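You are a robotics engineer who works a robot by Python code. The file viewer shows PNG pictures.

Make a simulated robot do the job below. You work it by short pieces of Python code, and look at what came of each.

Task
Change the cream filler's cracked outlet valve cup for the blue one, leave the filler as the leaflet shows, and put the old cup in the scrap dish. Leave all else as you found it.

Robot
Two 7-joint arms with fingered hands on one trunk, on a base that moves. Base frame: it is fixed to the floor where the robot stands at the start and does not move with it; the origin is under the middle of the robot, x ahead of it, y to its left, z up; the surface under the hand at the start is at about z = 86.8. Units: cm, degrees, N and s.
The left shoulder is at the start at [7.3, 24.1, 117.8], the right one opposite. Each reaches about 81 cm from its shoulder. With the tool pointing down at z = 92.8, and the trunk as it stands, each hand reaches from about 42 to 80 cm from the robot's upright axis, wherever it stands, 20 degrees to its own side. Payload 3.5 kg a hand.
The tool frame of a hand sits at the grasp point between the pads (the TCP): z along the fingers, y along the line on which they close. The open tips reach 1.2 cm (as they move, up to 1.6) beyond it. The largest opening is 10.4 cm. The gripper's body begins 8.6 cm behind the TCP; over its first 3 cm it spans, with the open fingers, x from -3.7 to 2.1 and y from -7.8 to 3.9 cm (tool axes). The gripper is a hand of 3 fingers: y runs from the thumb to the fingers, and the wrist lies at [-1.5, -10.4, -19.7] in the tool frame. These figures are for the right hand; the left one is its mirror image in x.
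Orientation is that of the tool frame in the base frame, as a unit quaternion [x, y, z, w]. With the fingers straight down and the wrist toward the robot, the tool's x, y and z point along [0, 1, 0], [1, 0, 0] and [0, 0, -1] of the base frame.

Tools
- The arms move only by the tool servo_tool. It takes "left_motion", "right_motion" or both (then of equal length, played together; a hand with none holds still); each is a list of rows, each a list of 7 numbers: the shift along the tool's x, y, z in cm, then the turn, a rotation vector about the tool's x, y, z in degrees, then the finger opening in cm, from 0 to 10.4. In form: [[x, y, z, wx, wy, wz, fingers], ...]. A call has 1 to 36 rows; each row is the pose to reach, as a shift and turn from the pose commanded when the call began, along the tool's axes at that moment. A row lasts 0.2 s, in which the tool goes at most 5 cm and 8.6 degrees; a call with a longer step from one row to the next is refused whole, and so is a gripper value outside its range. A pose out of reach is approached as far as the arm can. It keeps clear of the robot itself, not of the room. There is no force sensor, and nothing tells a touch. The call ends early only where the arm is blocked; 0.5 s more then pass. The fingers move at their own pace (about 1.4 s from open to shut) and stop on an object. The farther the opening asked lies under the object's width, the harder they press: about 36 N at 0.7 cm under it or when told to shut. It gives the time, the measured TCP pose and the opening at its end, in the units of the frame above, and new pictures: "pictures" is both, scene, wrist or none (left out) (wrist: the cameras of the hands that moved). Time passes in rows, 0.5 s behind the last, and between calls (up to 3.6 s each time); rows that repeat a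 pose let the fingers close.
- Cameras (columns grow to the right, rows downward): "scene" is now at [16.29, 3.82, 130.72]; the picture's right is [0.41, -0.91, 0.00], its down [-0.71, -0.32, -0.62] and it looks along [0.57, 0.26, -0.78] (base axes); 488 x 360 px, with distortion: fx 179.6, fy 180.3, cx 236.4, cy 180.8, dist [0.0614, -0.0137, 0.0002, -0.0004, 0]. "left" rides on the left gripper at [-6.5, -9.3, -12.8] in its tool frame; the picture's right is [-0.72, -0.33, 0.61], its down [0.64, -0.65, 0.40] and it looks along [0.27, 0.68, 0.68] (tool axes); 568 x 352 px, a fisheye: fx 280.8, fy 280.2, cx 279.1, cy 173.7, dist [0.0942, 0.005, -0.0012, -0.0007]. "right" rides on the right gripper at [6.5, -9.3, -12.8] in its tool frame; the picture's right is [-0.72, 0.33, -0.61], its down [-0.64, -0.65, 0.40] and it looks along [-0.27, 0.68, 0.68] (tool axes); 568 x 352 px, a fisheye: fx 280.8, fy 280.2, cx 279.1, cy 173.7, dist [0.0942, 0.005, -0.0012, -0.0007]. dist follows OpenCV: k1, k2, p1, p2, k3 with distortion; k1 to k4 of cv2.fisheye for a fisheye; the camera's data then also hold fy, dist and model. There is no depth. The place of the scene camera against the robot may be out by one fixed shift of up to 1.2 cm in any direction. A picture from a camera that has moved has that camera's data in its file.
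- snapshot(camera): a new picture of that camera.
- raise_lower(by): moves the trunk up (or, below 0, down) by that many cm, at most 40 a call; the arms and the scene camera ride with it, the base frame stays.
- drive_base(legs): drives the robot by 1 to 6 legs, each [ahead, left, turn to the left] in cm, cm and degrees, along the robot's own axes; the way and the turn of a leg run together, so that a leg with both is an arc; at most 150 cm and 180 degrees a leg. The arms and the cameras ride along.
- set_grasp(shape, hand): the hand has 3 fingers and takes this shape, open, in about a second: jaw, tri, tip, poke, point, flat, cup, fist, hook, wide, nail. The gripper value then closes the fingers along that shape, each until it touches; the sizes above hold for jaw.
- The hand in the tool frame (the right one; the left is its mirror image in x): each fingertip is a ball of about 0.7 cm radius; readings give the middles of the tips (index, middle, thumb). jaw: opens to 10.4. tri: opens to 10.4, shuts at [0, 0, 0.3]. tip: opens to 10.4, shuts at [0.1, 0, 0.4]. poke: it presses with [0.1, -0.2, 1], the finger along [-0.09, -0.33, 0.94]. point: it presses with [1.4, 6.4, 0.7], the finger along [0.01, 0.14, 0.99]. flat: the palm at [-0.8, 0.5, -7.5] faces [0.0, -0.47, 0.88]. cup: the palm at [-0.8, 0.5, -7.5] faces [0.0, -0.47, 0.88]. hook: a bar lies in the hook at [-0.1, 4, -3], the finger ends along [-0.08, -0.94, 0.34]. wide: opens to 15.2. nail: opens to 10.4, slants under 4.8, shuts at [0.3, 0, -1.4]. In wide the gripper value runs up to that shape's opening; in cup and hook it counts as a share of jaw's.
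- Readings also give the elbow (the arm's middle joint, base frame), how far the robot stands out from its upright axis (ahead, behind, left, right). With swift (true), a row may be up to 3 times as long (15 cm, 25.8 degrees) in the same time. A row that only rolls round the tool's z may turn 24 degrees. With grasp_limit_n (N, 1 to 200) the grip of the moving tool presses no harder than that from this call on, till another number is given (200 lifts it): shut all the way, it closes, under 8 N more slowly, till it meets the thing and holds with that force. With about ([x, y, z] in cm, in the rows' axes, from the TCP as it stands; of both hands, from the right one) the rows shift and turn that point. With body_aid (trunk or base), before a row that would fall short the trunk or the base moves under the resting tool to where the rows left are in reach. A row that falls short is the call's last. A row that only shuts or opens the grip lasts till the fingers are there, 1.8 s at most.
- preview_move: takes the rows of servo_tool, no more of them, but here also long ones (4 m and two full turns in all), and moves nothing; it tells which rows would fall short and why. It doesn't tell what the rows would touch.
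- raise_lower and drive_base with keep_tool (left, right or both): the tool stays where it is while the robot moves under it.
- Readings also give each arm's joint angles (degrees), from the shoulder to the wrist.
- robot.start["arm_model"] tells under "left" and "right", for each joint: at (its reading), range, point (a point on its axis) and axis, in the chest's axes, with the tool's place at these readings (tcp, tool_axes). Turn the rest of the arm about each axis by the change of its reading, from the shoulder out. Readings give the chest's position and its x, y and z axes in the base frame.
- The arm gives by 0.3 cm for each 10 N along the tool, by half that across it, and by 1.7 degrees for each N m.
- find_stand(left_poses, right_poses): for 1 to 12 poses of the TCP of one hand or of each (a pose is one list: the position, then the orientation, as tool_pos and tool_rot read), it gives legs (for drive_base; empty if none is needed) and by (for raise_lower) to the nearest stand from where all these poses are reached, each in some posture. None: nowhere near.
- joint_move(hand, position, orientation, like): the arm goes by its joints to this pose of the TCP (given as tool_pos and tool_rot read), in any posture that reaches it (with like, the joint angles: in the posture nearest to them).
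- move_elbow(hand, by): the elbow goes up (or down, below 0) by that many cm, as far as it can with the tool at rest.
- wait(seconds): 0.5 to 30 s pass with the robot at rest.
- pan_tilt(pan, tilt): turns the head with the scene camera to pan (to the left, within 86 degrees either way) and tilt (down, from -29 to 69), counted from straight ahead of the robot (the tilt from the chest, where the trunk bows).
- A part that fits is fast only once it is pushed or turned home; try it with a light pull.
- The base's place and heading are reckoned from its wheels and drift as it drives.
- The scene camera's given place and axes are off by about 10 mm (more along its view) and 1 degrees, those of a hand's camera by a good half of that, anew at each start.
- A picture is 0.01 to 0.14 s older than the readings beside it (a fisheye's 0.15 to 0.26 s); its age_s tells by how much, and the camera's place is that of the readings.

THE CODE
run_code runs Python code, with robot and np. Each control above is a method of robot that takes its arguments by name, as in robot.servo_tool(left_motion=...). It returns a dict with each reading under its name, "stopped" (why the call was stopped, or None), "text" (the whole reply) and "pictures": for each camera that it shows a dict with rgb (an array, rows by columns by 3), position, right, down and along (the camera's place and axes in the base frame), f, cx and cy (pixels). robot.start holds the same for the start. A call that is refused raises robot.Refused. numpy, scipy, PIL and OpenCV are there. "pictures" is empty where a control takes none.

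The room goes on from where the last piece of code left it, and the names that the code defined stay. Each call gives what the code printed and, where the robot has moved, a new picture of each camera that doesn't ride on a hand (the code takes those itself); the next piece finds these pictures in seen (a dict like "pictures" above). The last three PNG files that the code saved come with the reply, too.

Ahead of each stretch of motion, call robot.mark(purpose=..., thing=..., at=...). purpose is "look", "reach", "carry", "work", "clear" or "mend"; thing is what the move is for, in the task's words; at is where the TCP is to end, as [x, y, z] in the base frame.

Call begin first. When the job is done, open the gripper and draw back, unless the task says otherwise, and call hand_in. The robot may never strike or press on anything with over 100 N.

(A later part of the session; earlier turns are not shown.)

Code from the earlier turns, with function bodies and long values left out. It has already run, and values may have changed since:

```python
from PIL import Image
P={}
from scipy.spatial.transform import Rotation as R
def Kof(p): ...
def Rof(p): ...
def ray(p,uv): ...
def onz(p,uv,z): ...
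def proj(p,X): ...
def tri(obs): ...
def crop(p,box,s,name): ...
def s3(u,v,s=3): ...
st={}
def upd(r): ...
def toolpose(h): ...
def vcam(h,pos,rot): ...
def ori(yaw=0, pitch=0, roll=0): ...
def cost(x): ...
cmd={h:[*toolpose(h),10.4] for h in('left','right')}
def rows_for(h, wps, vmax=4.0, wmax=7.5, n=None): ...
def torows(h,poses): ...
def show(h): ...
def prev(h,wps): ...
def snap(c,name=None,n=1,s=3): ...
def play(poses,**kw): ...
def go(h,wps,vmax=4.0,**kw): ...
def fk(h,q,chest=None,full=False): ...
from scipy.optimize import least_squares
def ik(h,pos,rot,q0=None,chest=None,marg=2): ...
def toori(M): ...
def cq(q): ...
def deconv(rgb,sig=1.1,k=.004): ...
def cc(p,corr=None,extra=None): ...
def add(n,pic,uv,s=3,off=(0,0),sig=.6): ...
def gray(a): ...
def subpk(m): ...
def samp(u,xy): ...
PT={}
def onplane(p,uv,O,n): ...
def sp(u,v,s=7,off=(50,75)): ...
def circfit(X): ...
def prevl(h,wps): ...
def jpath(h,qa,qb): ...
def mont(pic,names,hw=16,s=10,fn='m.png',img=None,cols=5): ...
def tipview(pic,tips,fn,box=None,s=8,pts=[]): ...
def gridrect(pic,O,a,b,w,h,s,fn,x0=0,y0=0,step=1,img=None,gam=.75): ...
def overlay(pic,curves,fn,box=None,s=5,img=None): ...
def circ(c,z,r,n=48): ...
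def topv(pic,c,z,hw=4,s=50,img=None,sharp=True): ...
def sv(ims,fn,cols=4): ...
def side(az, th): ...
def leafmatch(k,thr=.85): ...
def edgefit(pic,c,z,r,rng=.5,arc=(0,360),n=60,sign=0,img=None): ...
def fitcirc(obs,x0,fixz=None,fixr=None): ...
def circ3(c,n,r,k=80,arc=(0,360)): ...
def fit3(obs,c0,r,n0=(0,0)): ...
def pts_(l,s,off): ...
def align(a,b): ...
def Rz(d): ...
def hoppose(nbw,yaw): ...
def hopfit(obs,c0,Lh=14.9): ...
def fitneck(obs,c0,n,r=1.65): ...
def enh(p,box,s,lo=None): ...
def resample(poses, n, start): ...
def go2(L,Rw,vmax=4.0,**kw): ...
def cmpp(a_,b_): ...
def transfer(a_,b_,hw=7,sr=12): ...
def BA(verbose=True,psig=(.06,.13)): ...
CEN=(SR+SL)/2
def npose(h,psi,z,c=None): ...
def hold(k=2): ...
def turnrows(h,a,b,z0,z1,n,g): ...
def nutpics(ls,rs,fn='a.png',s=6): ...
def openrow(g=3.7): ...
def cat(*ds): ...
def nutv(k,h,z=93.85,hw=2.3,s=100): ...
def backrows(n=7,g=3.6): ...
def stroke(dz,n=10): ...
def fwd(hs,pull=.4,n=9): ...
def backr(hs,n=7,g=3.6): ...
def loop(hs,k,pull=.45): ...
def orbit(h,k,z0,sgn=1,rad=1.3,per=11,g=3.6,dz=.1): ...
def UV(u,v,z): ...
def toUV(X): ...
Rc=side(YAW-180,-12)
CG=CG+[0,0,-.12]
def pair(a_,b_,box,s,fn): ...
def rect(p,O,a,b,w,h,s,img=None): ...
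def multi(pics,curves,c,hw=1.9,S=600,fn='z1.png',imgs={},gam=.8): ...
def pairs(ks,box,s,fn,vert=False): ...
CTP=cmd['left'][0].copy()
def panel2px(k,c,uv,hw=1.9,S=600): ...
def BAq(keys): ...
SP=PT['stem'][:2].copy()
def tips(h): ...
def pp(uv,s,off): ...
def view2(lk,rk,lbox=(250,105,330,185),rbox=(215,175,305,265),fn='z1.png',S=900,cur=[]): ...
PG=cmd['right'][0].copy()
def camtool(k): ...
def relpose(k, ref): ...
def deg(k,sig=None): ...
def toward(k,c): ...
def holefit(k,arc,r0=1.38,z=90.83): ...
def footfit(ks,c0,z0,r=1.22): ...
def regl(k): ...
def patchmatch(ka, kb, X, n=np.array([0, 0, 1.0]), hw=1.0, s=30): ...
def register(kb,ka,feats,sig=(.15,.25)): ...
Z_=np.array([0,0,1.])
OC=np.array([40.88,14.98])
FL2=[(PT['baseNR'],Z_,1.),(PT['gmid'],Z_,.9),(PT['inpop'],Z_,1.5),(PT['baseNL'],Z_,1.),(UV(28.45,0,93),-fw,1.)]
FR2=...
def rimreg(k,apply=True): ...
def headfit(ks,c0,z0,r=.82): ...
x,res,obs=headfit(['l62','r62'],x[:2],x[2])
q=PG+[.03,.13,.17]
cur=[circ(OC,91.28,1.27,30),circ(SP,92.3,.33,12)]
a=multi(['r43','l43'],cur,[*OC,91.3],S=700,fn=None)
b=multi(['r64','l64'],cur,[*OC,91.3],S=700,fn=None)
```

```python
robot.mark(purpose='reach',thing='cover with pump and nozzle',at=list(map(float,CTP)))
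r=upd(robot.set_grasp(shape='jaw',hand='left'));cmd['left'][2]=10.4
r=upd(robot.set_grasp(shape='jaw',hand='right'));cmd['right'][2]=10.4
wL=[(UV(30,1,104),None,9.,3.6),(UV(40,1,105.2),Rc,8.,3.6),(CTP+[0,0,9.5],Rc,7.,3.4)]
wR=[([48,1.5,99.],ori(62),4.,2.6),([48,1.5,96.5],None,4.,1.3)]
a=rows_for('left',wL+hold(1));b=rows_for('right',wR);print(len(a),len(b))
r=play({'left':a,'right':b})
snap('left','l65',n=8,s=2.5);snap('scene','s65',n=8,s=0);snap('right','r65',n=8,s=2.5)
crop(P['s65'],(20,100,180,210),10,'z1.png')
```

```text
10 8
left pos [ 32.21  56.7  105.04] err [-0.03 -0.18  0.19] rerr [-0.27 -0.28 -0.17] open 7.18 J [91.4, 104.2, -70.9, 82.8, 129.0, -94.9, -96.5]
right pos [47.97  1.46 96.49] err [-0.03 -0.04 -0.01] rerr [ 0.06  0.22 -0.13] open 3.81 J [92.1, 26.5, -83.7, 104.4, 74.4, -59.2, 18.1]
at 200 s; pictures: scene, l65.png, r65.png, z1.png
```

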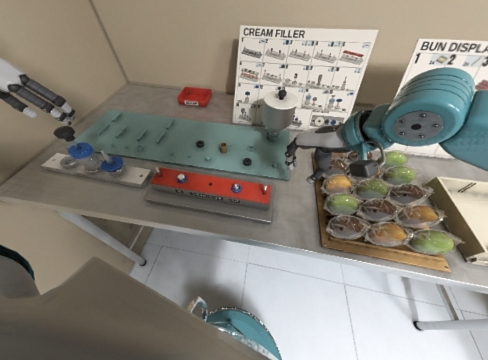

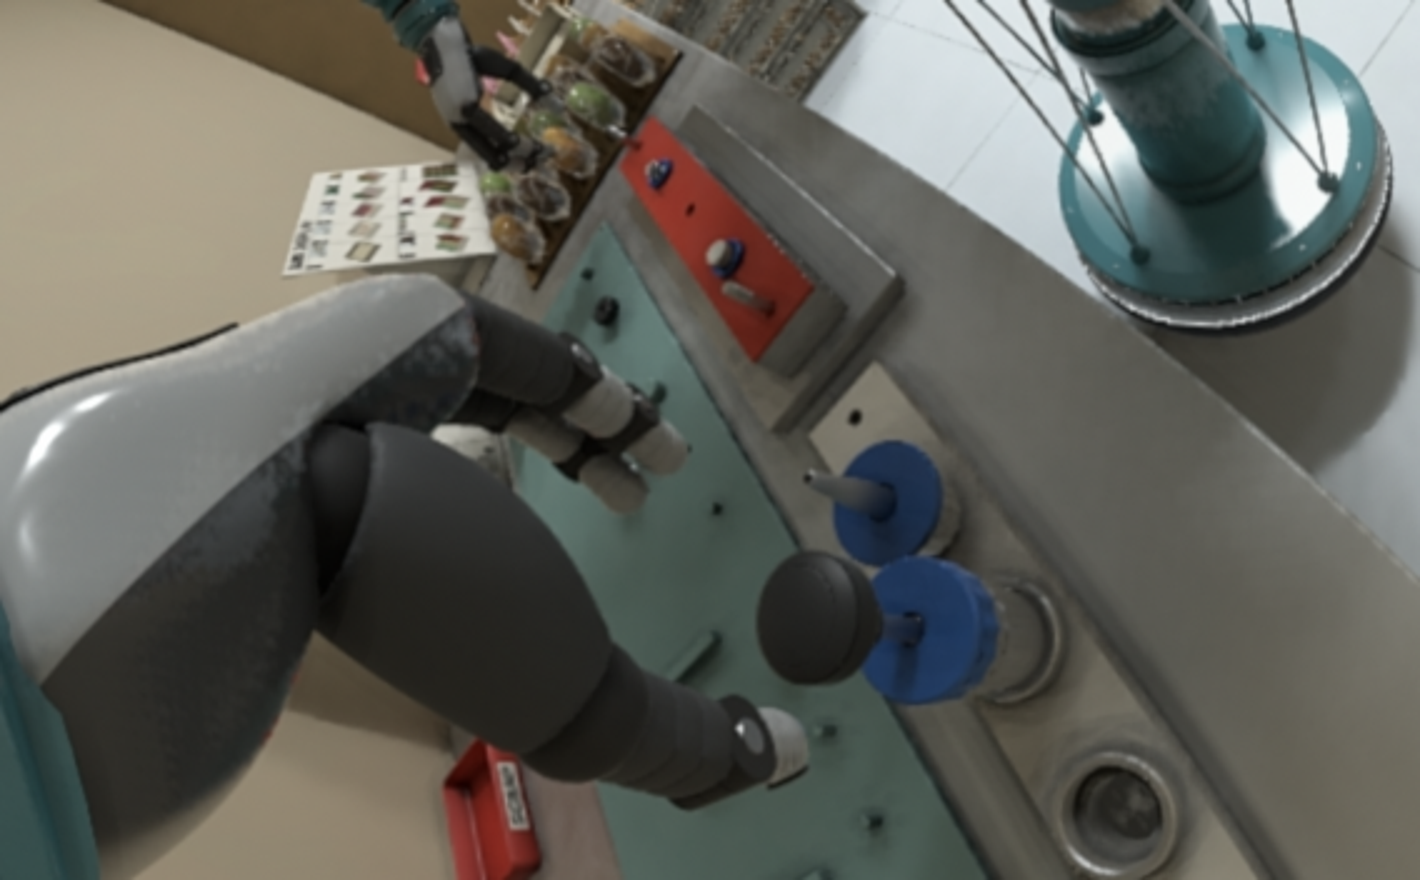

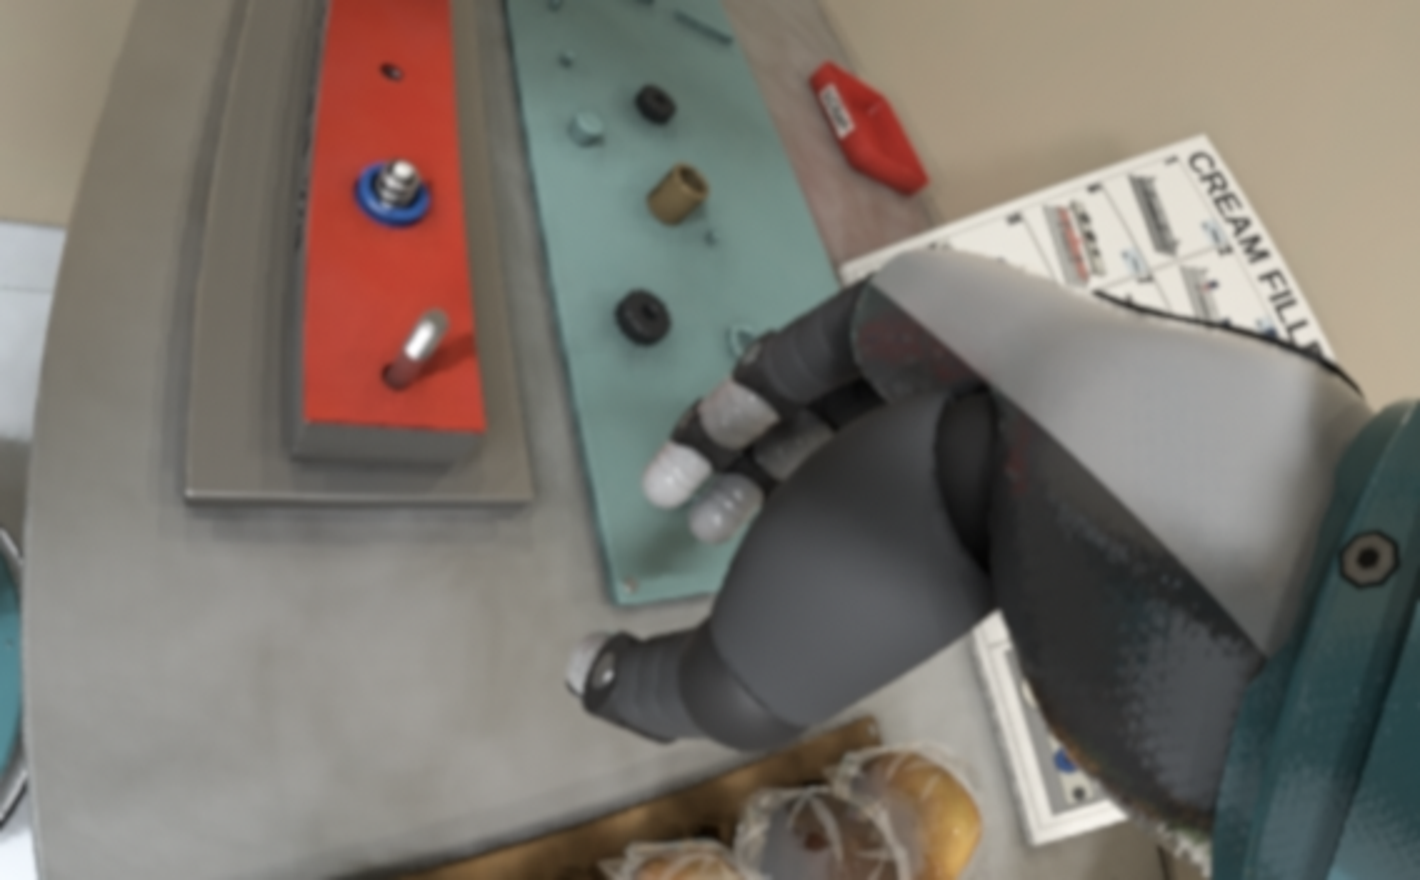

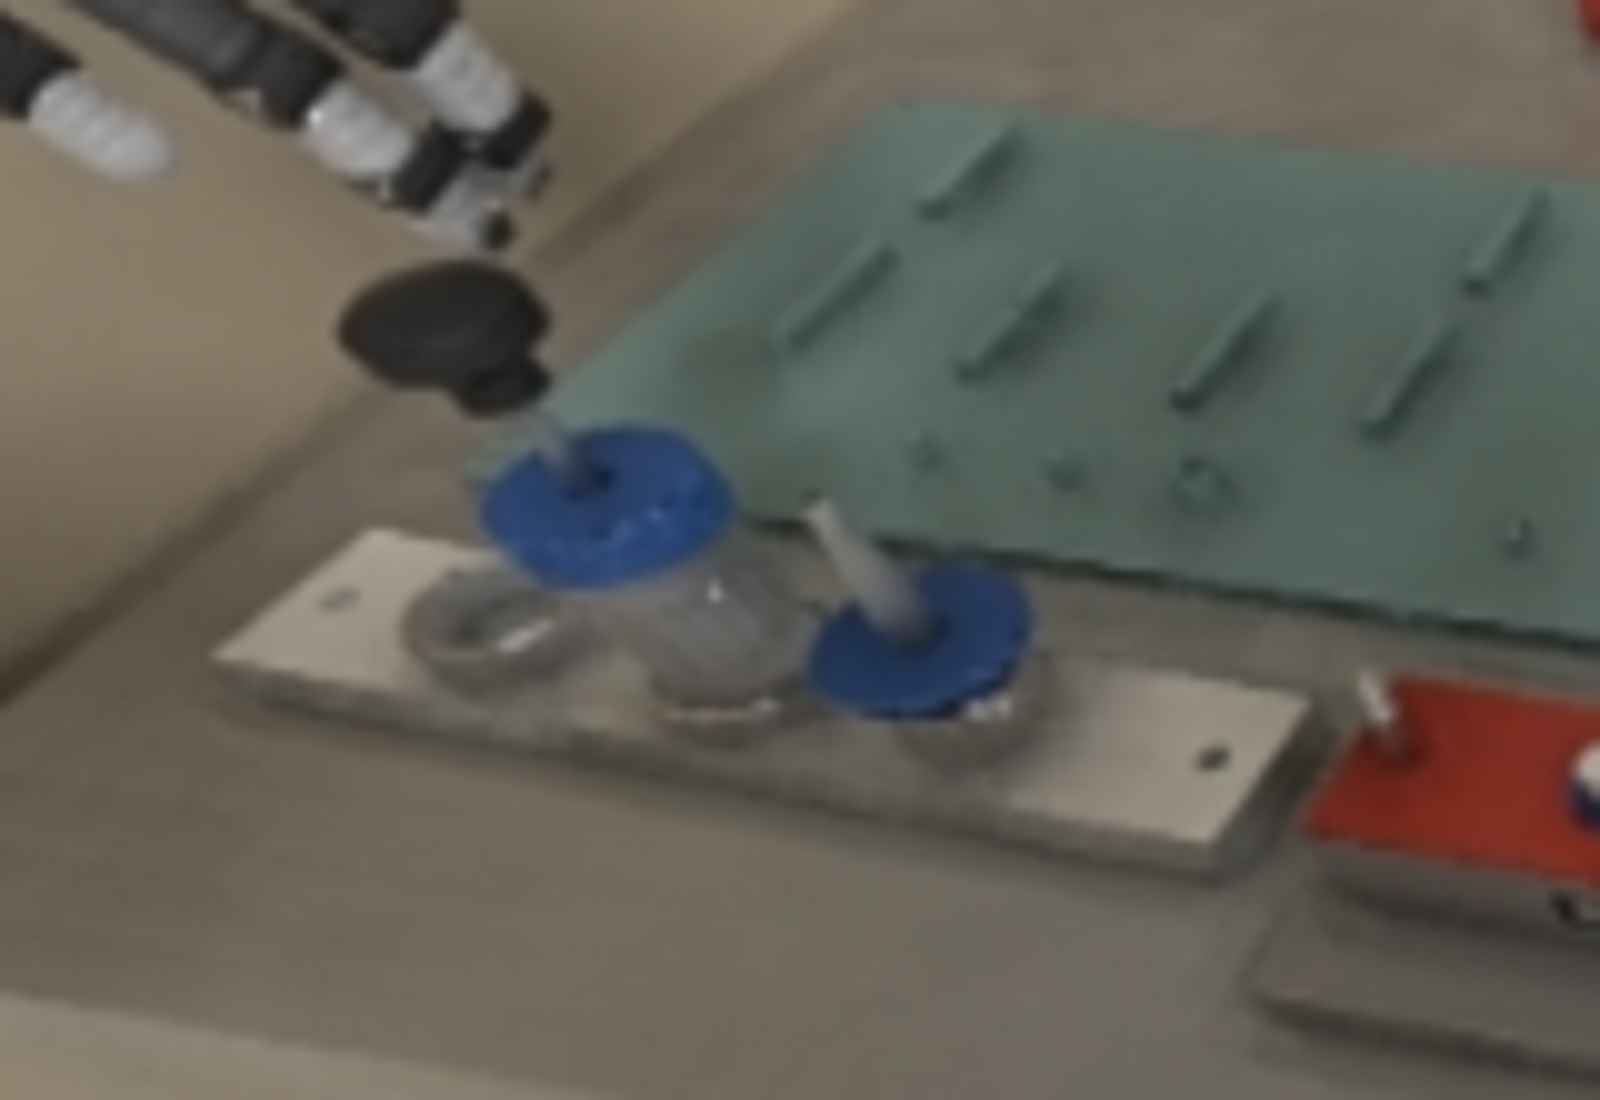

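```python
FL3=[(PT['baseNL'],Z_,1.2),(PT['gmid'],Z_,.9),(PT['inpop'],Z_,1.6),(PT['gNL'],Z_,1.2),(PT['gFL'],Z_,1.2),(PT['pegL'],Z_,1.)]
register('l65','l40',FL3)
CM={'hR':np.array([*PT['studR'][:2],92.6]),'hL':np.array([*PT['studL'][:2],92.55]),'noz':PT['noztip'],'NR':PT['plNR'],'FR':PT['plFR'],'NL':PT['plNLt'],'FL':PT['plFL']}
C0=np.array([*CEN[:2],92.55])
def cpose(x,X): return C0+x[:3]+R.from_rotvec(x[3:6],degrees=True).apply(X-C0)
def coverfit(obs,x0,flat=False,w=None):
    def f(x):
        o=[(proj(cc(k),cpose(x,CM[n]))-u)/s for k,n,u,s in obs]
        return np.r_[np.concatenate(o),x[3:5]/(.02 if flat else 2.)]
    s_=least_squares(f,x0);print('res',[(k,n,np.round(proj(cc(k),cpose(s_.x,CM[n]))-u,1).tolist()) for k,n,u,s in obs]);return s_.x
ob=[('l65',n,pp(uv,2.5,(0,0)),.5) for n,uv in dict(hR=(855,417),noz=(808,478),NR=(875,361),FR=(808,434)).items()]
ob+=[('s65',n,pp(uv,10,(20,100)),.6) for n,uv in dict(hR=(1212,758),hL=(338,600),noz=(815,503),NR=(1213,840),FR=(1312,694),NL=(212,655),FL=(368,528)).items()]
x=coverfit(ob,np.array([-7,35,-4.2,0,0,0.]),True);print(x)
print('grip',cpose(x,CG),'was',CTP)
def covercurves(x):
    hs=np.array([37.5,29.65]);c=CEN[:2];n=PT['noztip'][:2]
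    L=[circ(CM['hR'],92.6,.5,14),circ(CM['hL'],92.55,.5,14),circ(hs,93.6,2.25),circ(c,100.3,2.4),circ(c,100.3,.55,14),circ(c,93.3,2.35),circ(n,96.7,2.8),PT['noztip'][None]]+[CM[k][None] for k in ['NR','FR','NL','FL']]
    return [cpose(x,l).reshape(-1,3) for l in L]
overlay('l65',covercurves(x),'z1.png',box=(290,130,500,352),s=5)
overlay('lc0',covercurves(np.zeros(6)),'z2.png',box=(230,100,460,352),s=5);
```

```text
l65 5 res [ 0.1  0.5 -0.1  0.2 -0.1 -0.1  0.8 -1.  -0.1 -0. ] [ 0.04 -0.04 -0.1  -0.03 -0.13  0.04]
res [('l65', 'hR', [-0.2, 0.5]), ('l65', 'noz', [-0.3, 0.7]), ('l65', 'NR', [-0.2, -1.9]), ('l65', 'FR', [0.2, 0.9]), ('s65', 'hR', [-0.0, 0.3]), ('s65', 'hL', [0.1, 0.1]), ('s65', 'noz', [-0.3, -0.1]), ('s65', 'NR', [0.1, 1.1]), ('s65', 'FR', [0.0, 0.5]), ('s65', 'NL', [-0.2, 0.4]), ('s65', 'FL', [0.3, 0.1])]
[-6.81 35.29 -4.81  0.   -0.   -1.19]
grip [32.21 57.   94.85] was [32.24 56.88 95.35]
at 200 s; pictures: z1.png, z2.png
```

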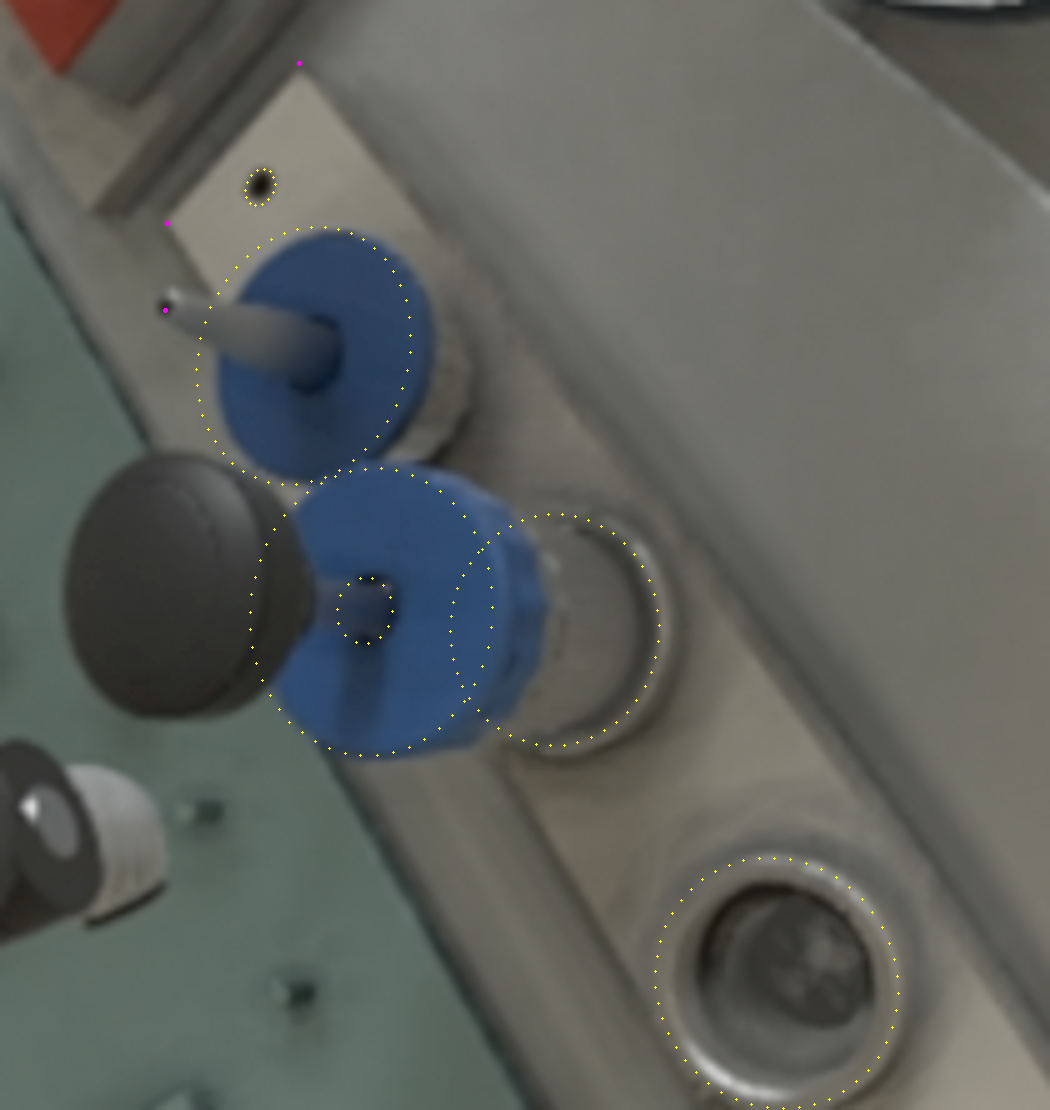

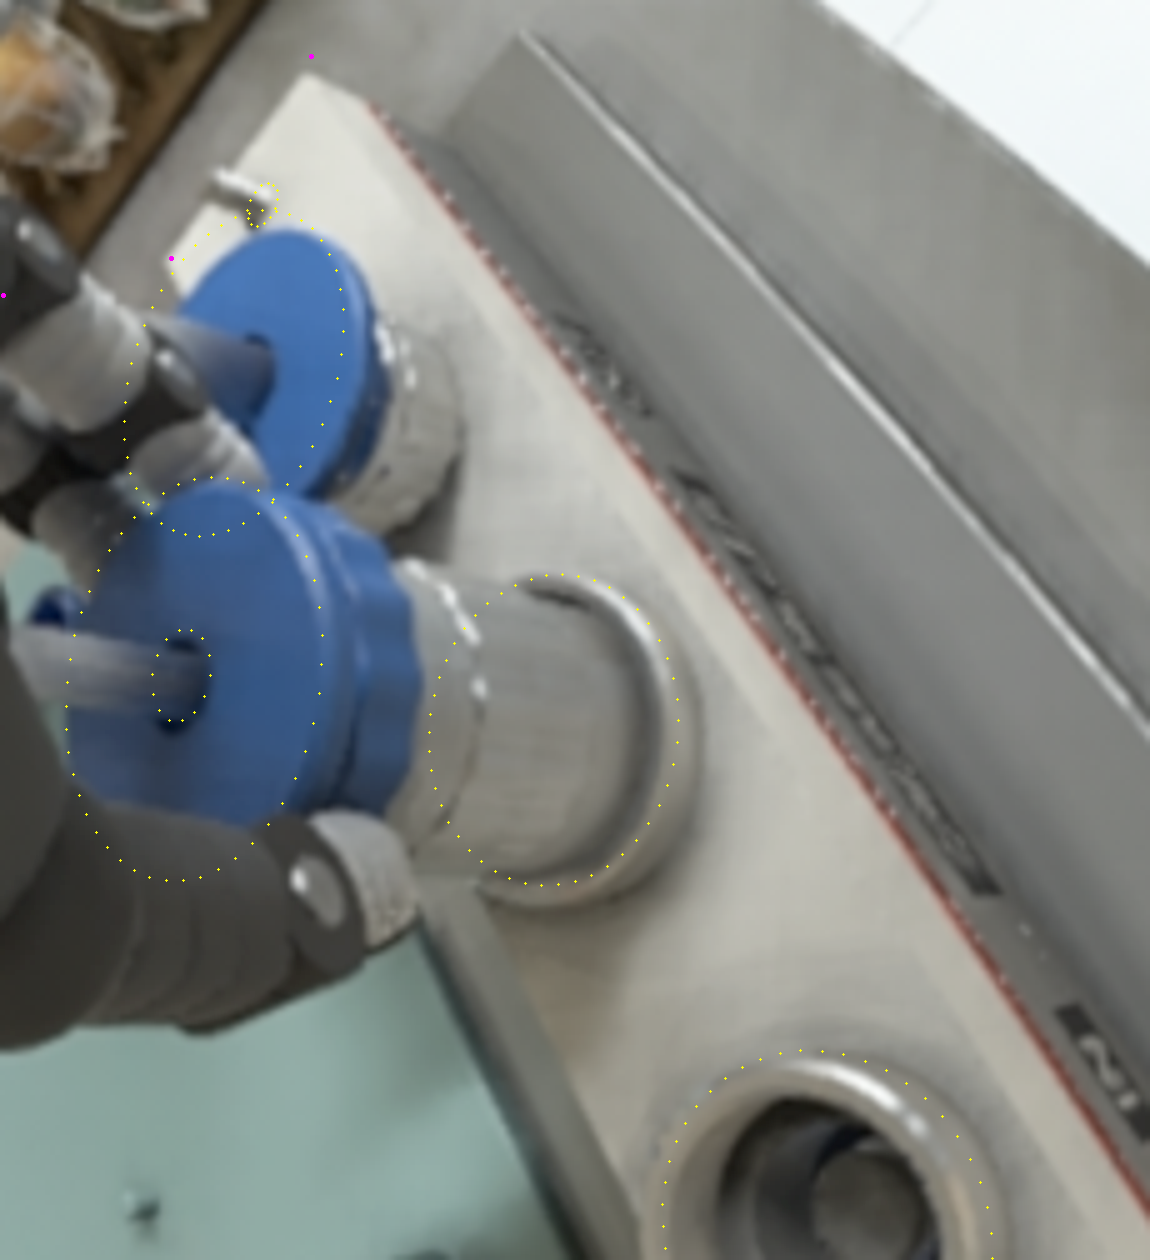

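```python
tp_,tr_=camtool('l65');print('actual',tp_,'cmd',cmd['left'][0],'lc0',P['lc0']['tool'][0])
G2=cpose(x,CG);Rc2=Rz(-1.2)*Rc if isinstance(Rz(1.),R) else None
print(G2,Rc2.as_quat())
G2=G2+[0,.08,0]
robot.mark(purpose='reach',thing='cover with pump and nozzle',at=list(map(float,G2)))
r=go('left',[(G2+[0,0,7],Rc2,7.,3.1),(G2+[0,0,1.5],None,7.,2.8),(G2,None,6.2,.8)]+hold(2))
snap('left','l66',n=8,s=0)
pairs(['lc0','l66'],(220,100,460,352),4,'z1.png')
```

```text
actual [ 32.13  56.73 105.11] cmd [ 32.24  56.88 104.85] lc0 [39.14 21.67 99.61]
[32.21 57.   94.85] [ 0.99  0.1   0.1  -0.01]
left pos [32.3  56.96 94.9 ] err [ 0.09 -0.12  0.05] rerr [-0.06 -0.24  0.01] open 6.38 J [86.2, 104.3, -86.8, 83.0, 133.5, -79.7, -110.7]
at 202 s; pictures: scene, z1.png
```

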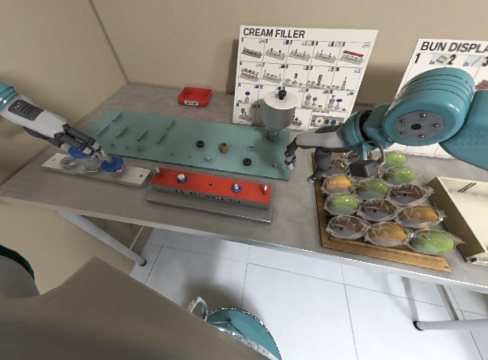

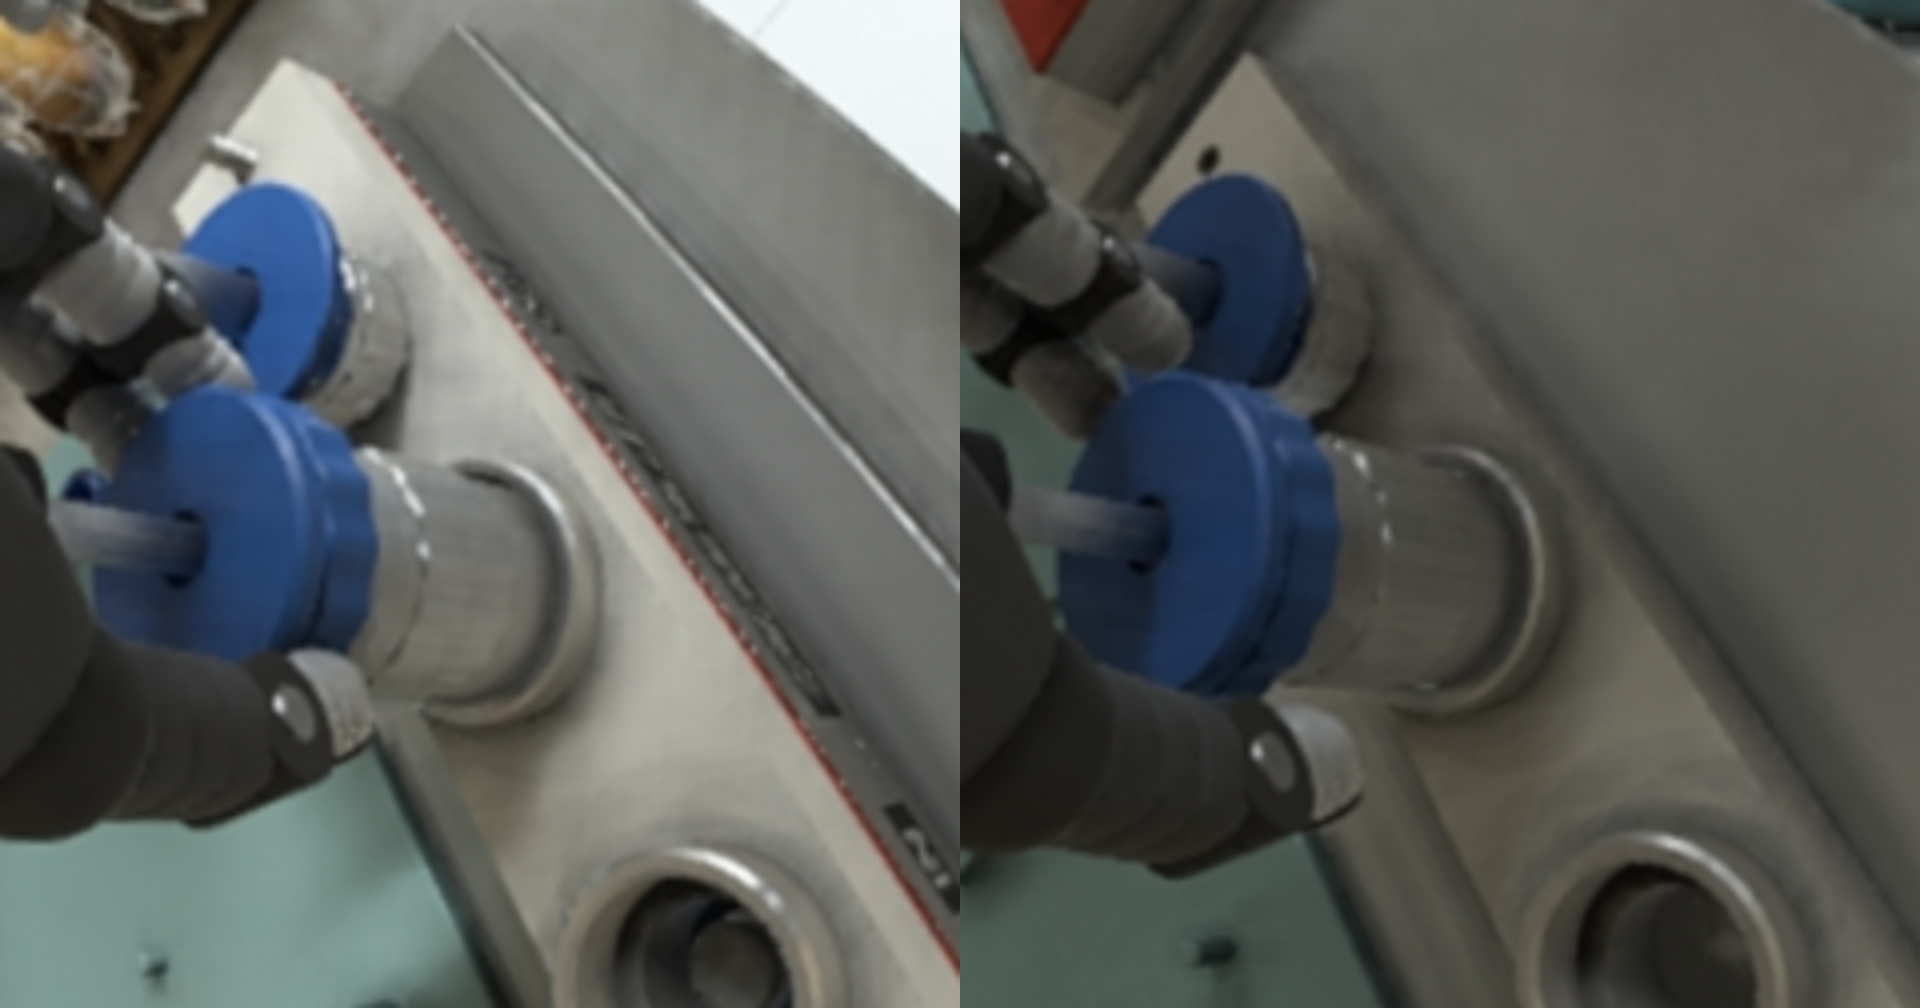

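```python
G2=G2+Rc2.apply([-.08,.12,0])
r=go('left',[(G2,None,5.4),(None,None,0.)]+hold(1),grasp_limit_n=30)
print(st['left_fingertips'],st['left_opening'])
snap('left','l67',n=4,s=0)
robot.mark(purpose='carry',thing='cover with pump and nozzle',at=list(map(float,CG)))
r=go('left',[(G2+[0,0,.5],None,0.,.5),(G2+[0,0,2.5],None,0.,1.)]+hold(1))
print(st['left_fingertips'],st['left_opening'])
snap('left','l68',n=4,s=0)
pairs(['lc0','l67','l68'],(240,100,450,352),3,'z1.png')
```

```text
left pos [32.23 57.01 94.9 ] err [0.08 0.07 0.07] rerr [-0.06 -0.24  0.01] open 3.91 J [86.2, 104.6, -86.9, 83.6, 133.5, -79.5, -110.4]
[[-0.61, 2.53, 0.38], [1.21, 2.5, 0.34], [-0.07, -3.13, 0.3]] 3.91
left pos [32.36 56.96 97.31] err [ 0.21  0.02 -0.02] rerr [ 0.03 -0.    0.03] open 3.37 J [86.8, 104.9, -82.5, 83.7, 132.1, -83.2, -107.1]
[[-0.66, 2.55, 0.41], [1.12, 2.57, 0.41], [-0.07, -3.13, 0.3]] 3.37
at 206 s; pictures: scene, z1.png
```

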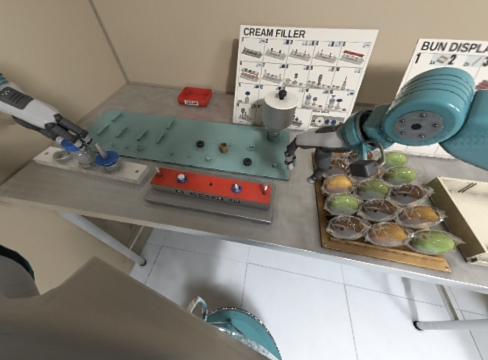

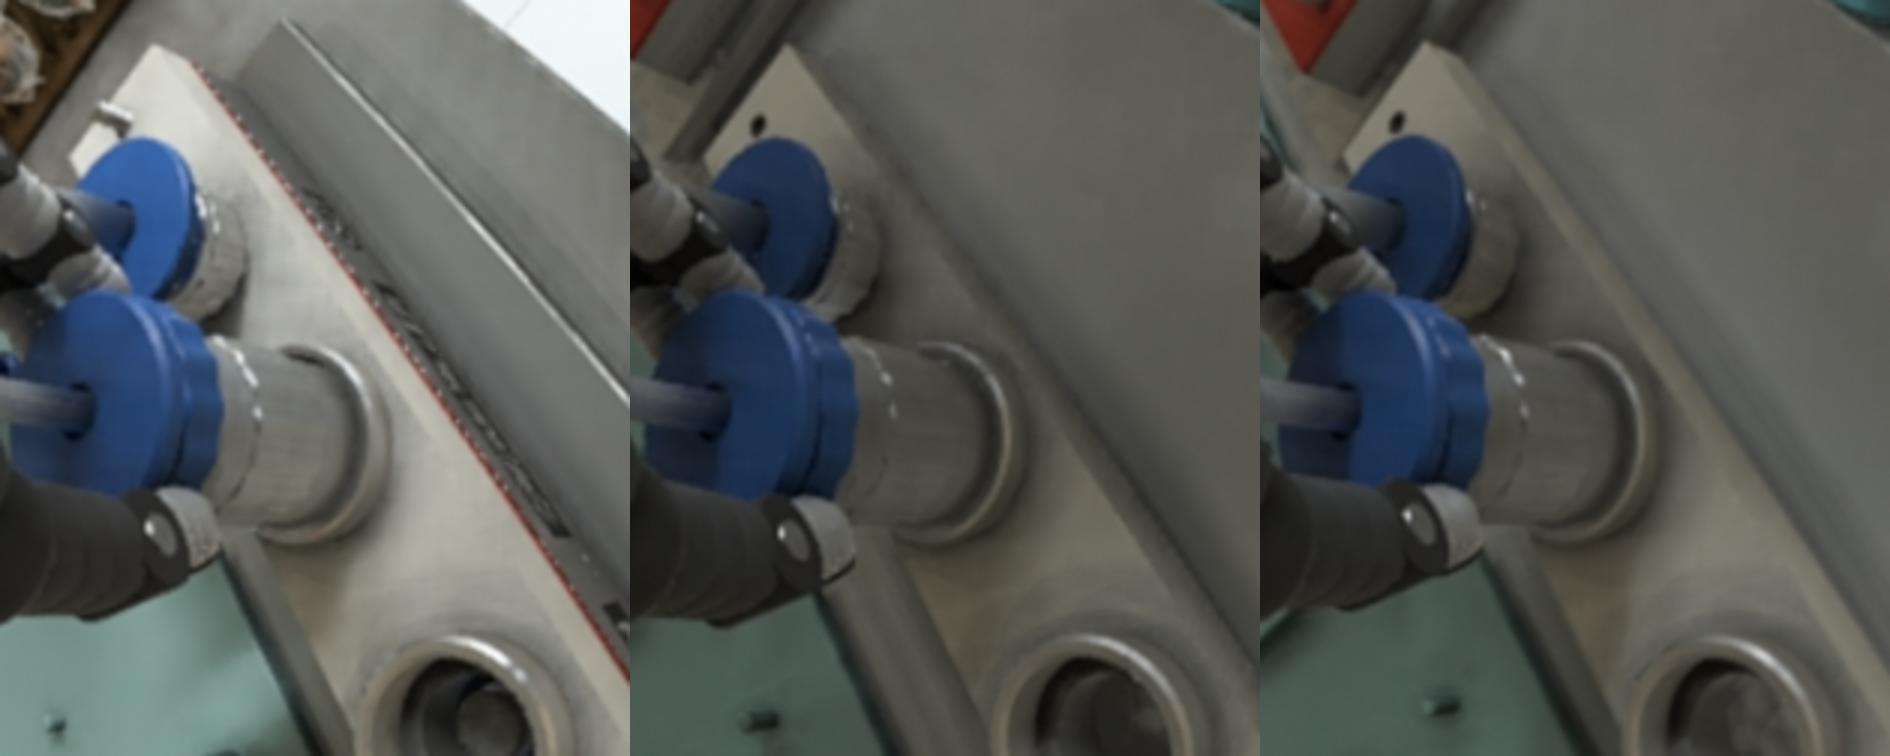

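```python
wL=[(G2+[0,0,8.6],Rc2,0.,2.1),(UV(47,0.9,105.2),None,0.,2.0),(UV(19,-0.1,105.4),Rc,0.,3.2),(CG+[0,0,5.2],Rc,0.,1.7),(CG+[0,0,4.2],None,0.,.5)]+hold(2)
r=go('left',wL)
print(st['left_fingertips'],st['left_opening'])
snap('left','l69',n=8,s=0);snap('right','r69',n=8,s=0);snap('scene','s69',n=12,s=0)
pairs(['lc0','l68','l69'],(240,100,450,352),3,'z1.png')
Image.fromarray(np.hstack([np.array(Image.fromarray(deg(k)).crop((100,30,260,200)).resize((640,680),Image.BICUBIC)) for k in ['rc0','rc2','r69']])).save('z2.png')
crop(P['s69'],(125,120,300,215),10,'z3.png')
```

```text
left pos [ 39.14  21.84 103.92] err [0.12 0.14 0.06] rerr [-0.21  0.07 -0.04] open 3.31 J [89.3, 75.9, -65.7, 133.0, 101.7, -64.0, -23.9]
[[-0.7, 2.31, 0.43], [1.12, 2.57, 0.41], [-0.07, -3.13, 0.3]] 3.31
at 210 s; pictures: scene, z1.png, z2.png, z3.png
```

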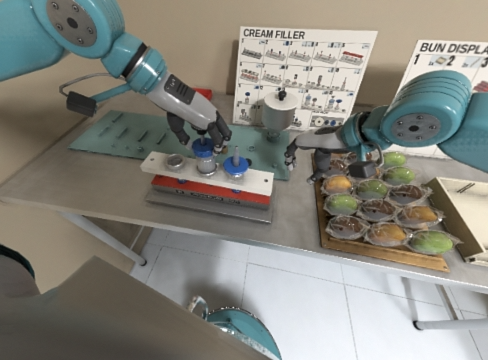

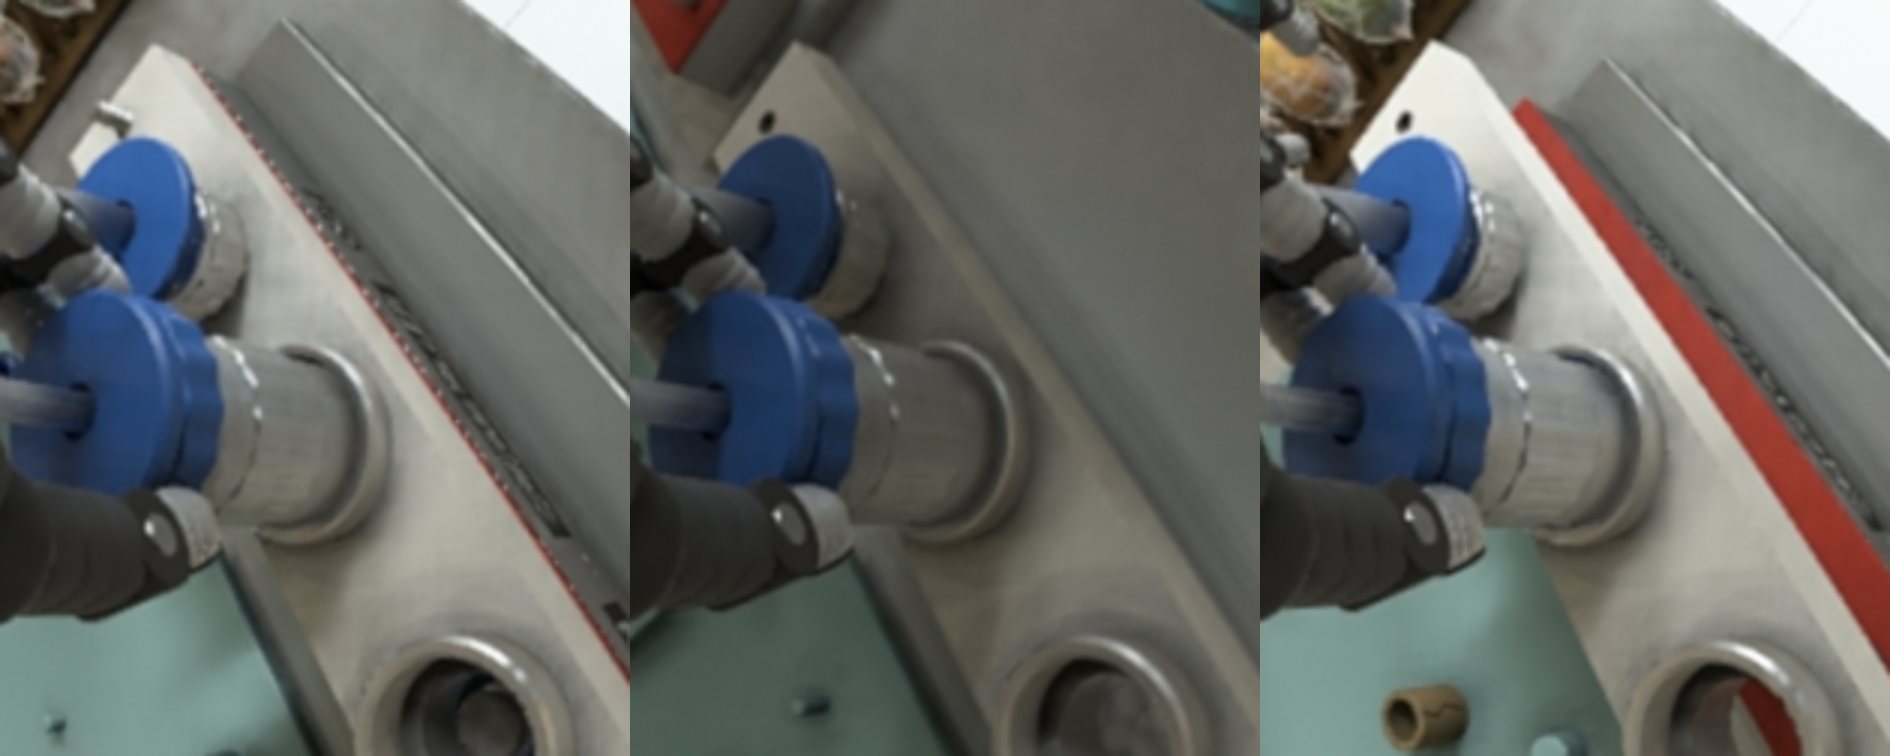

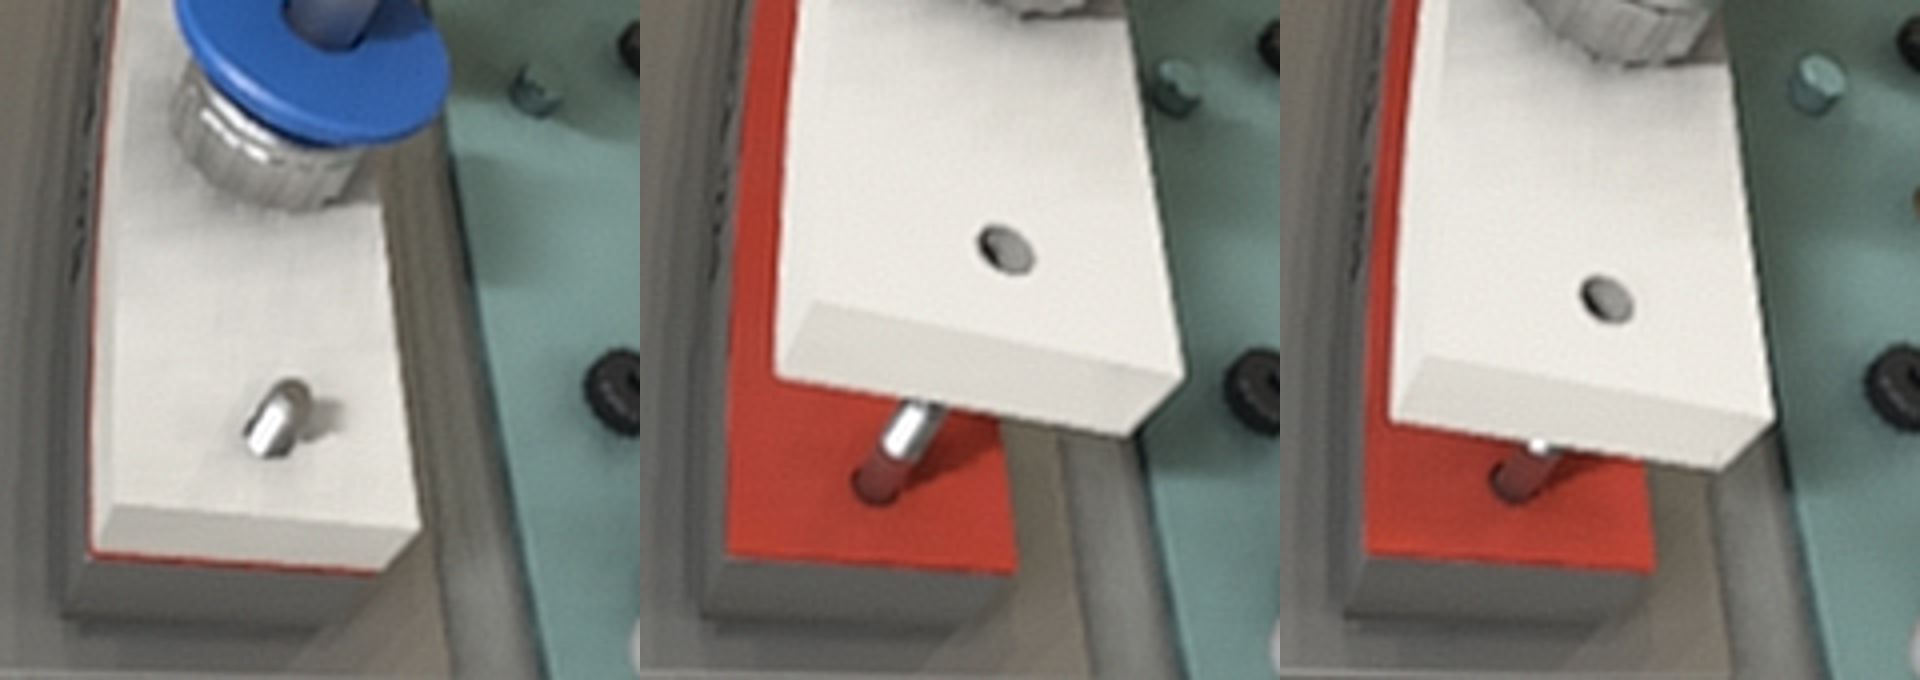

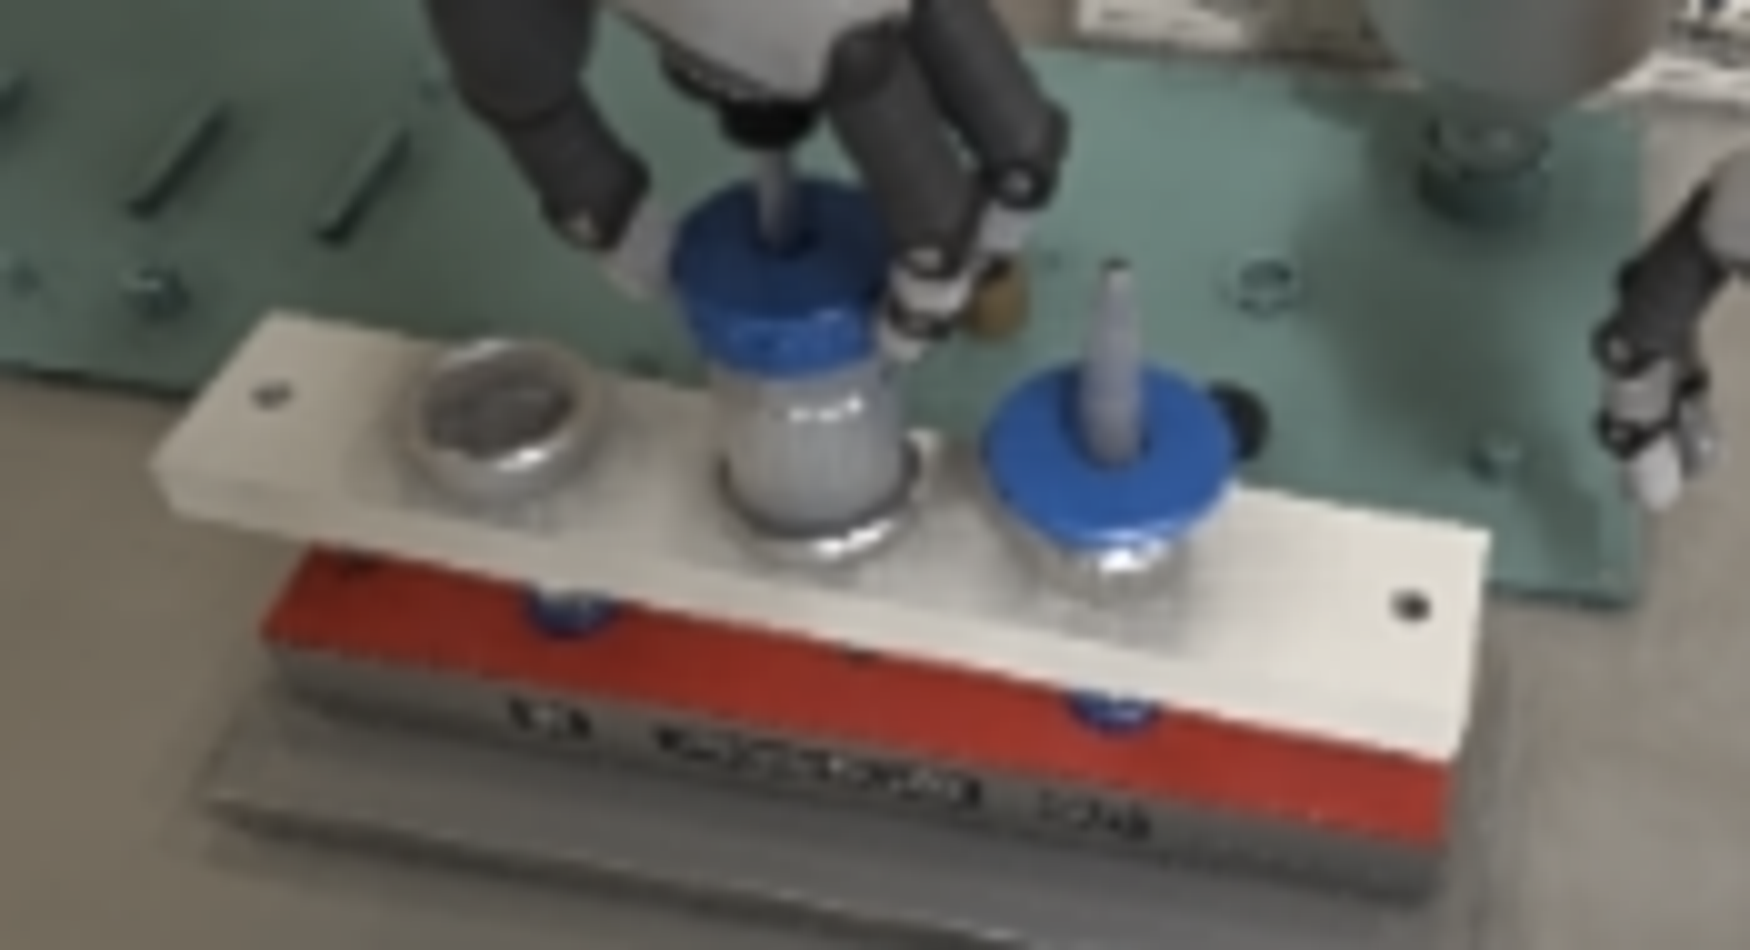

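```python
pl=[PT[k][None] for k in ['studR','gmid','baseNR','matNR','matstudNR','peg3','stem','smallring','pinR','pinL']]
overlay('r65',pl,'z1.png',box=(60,0,320,260),s=6,img=deg('r65'))
overlay('s65',[PT[k][None] for k in ['studR','studL','gmid','baseNR','baseNL','inpop','stem','matNR']],'z2.png',box=(135,155,295,230),s=12,img=deg('s65'))
print([ (k,P[k]['position']) for k in ['s40','s65','s69','sc0','sc2','r65','r69','rc0']])
```

```text
[('s40', array([ 16.58,   3.9 , 130.11])), ('s65', array([ 16.53,   3.82, 130.13])), ('s69', array([ 16.47,   3.85, 130.43])), ('sc0', array([ 16.44,   3.8 , 130.36])), ('sc2', array([ 16.5 ,   3.85, 130.34])), ('r65', array([ 37.87,  -3.7 , 109.42])), ('r69', array([ 37.92,  -3.67, 109.41])), ('rc0', array([ 38.18,  -3.83, 109.47]))]
at 210 s; pictures: z1.png, z2.png
```

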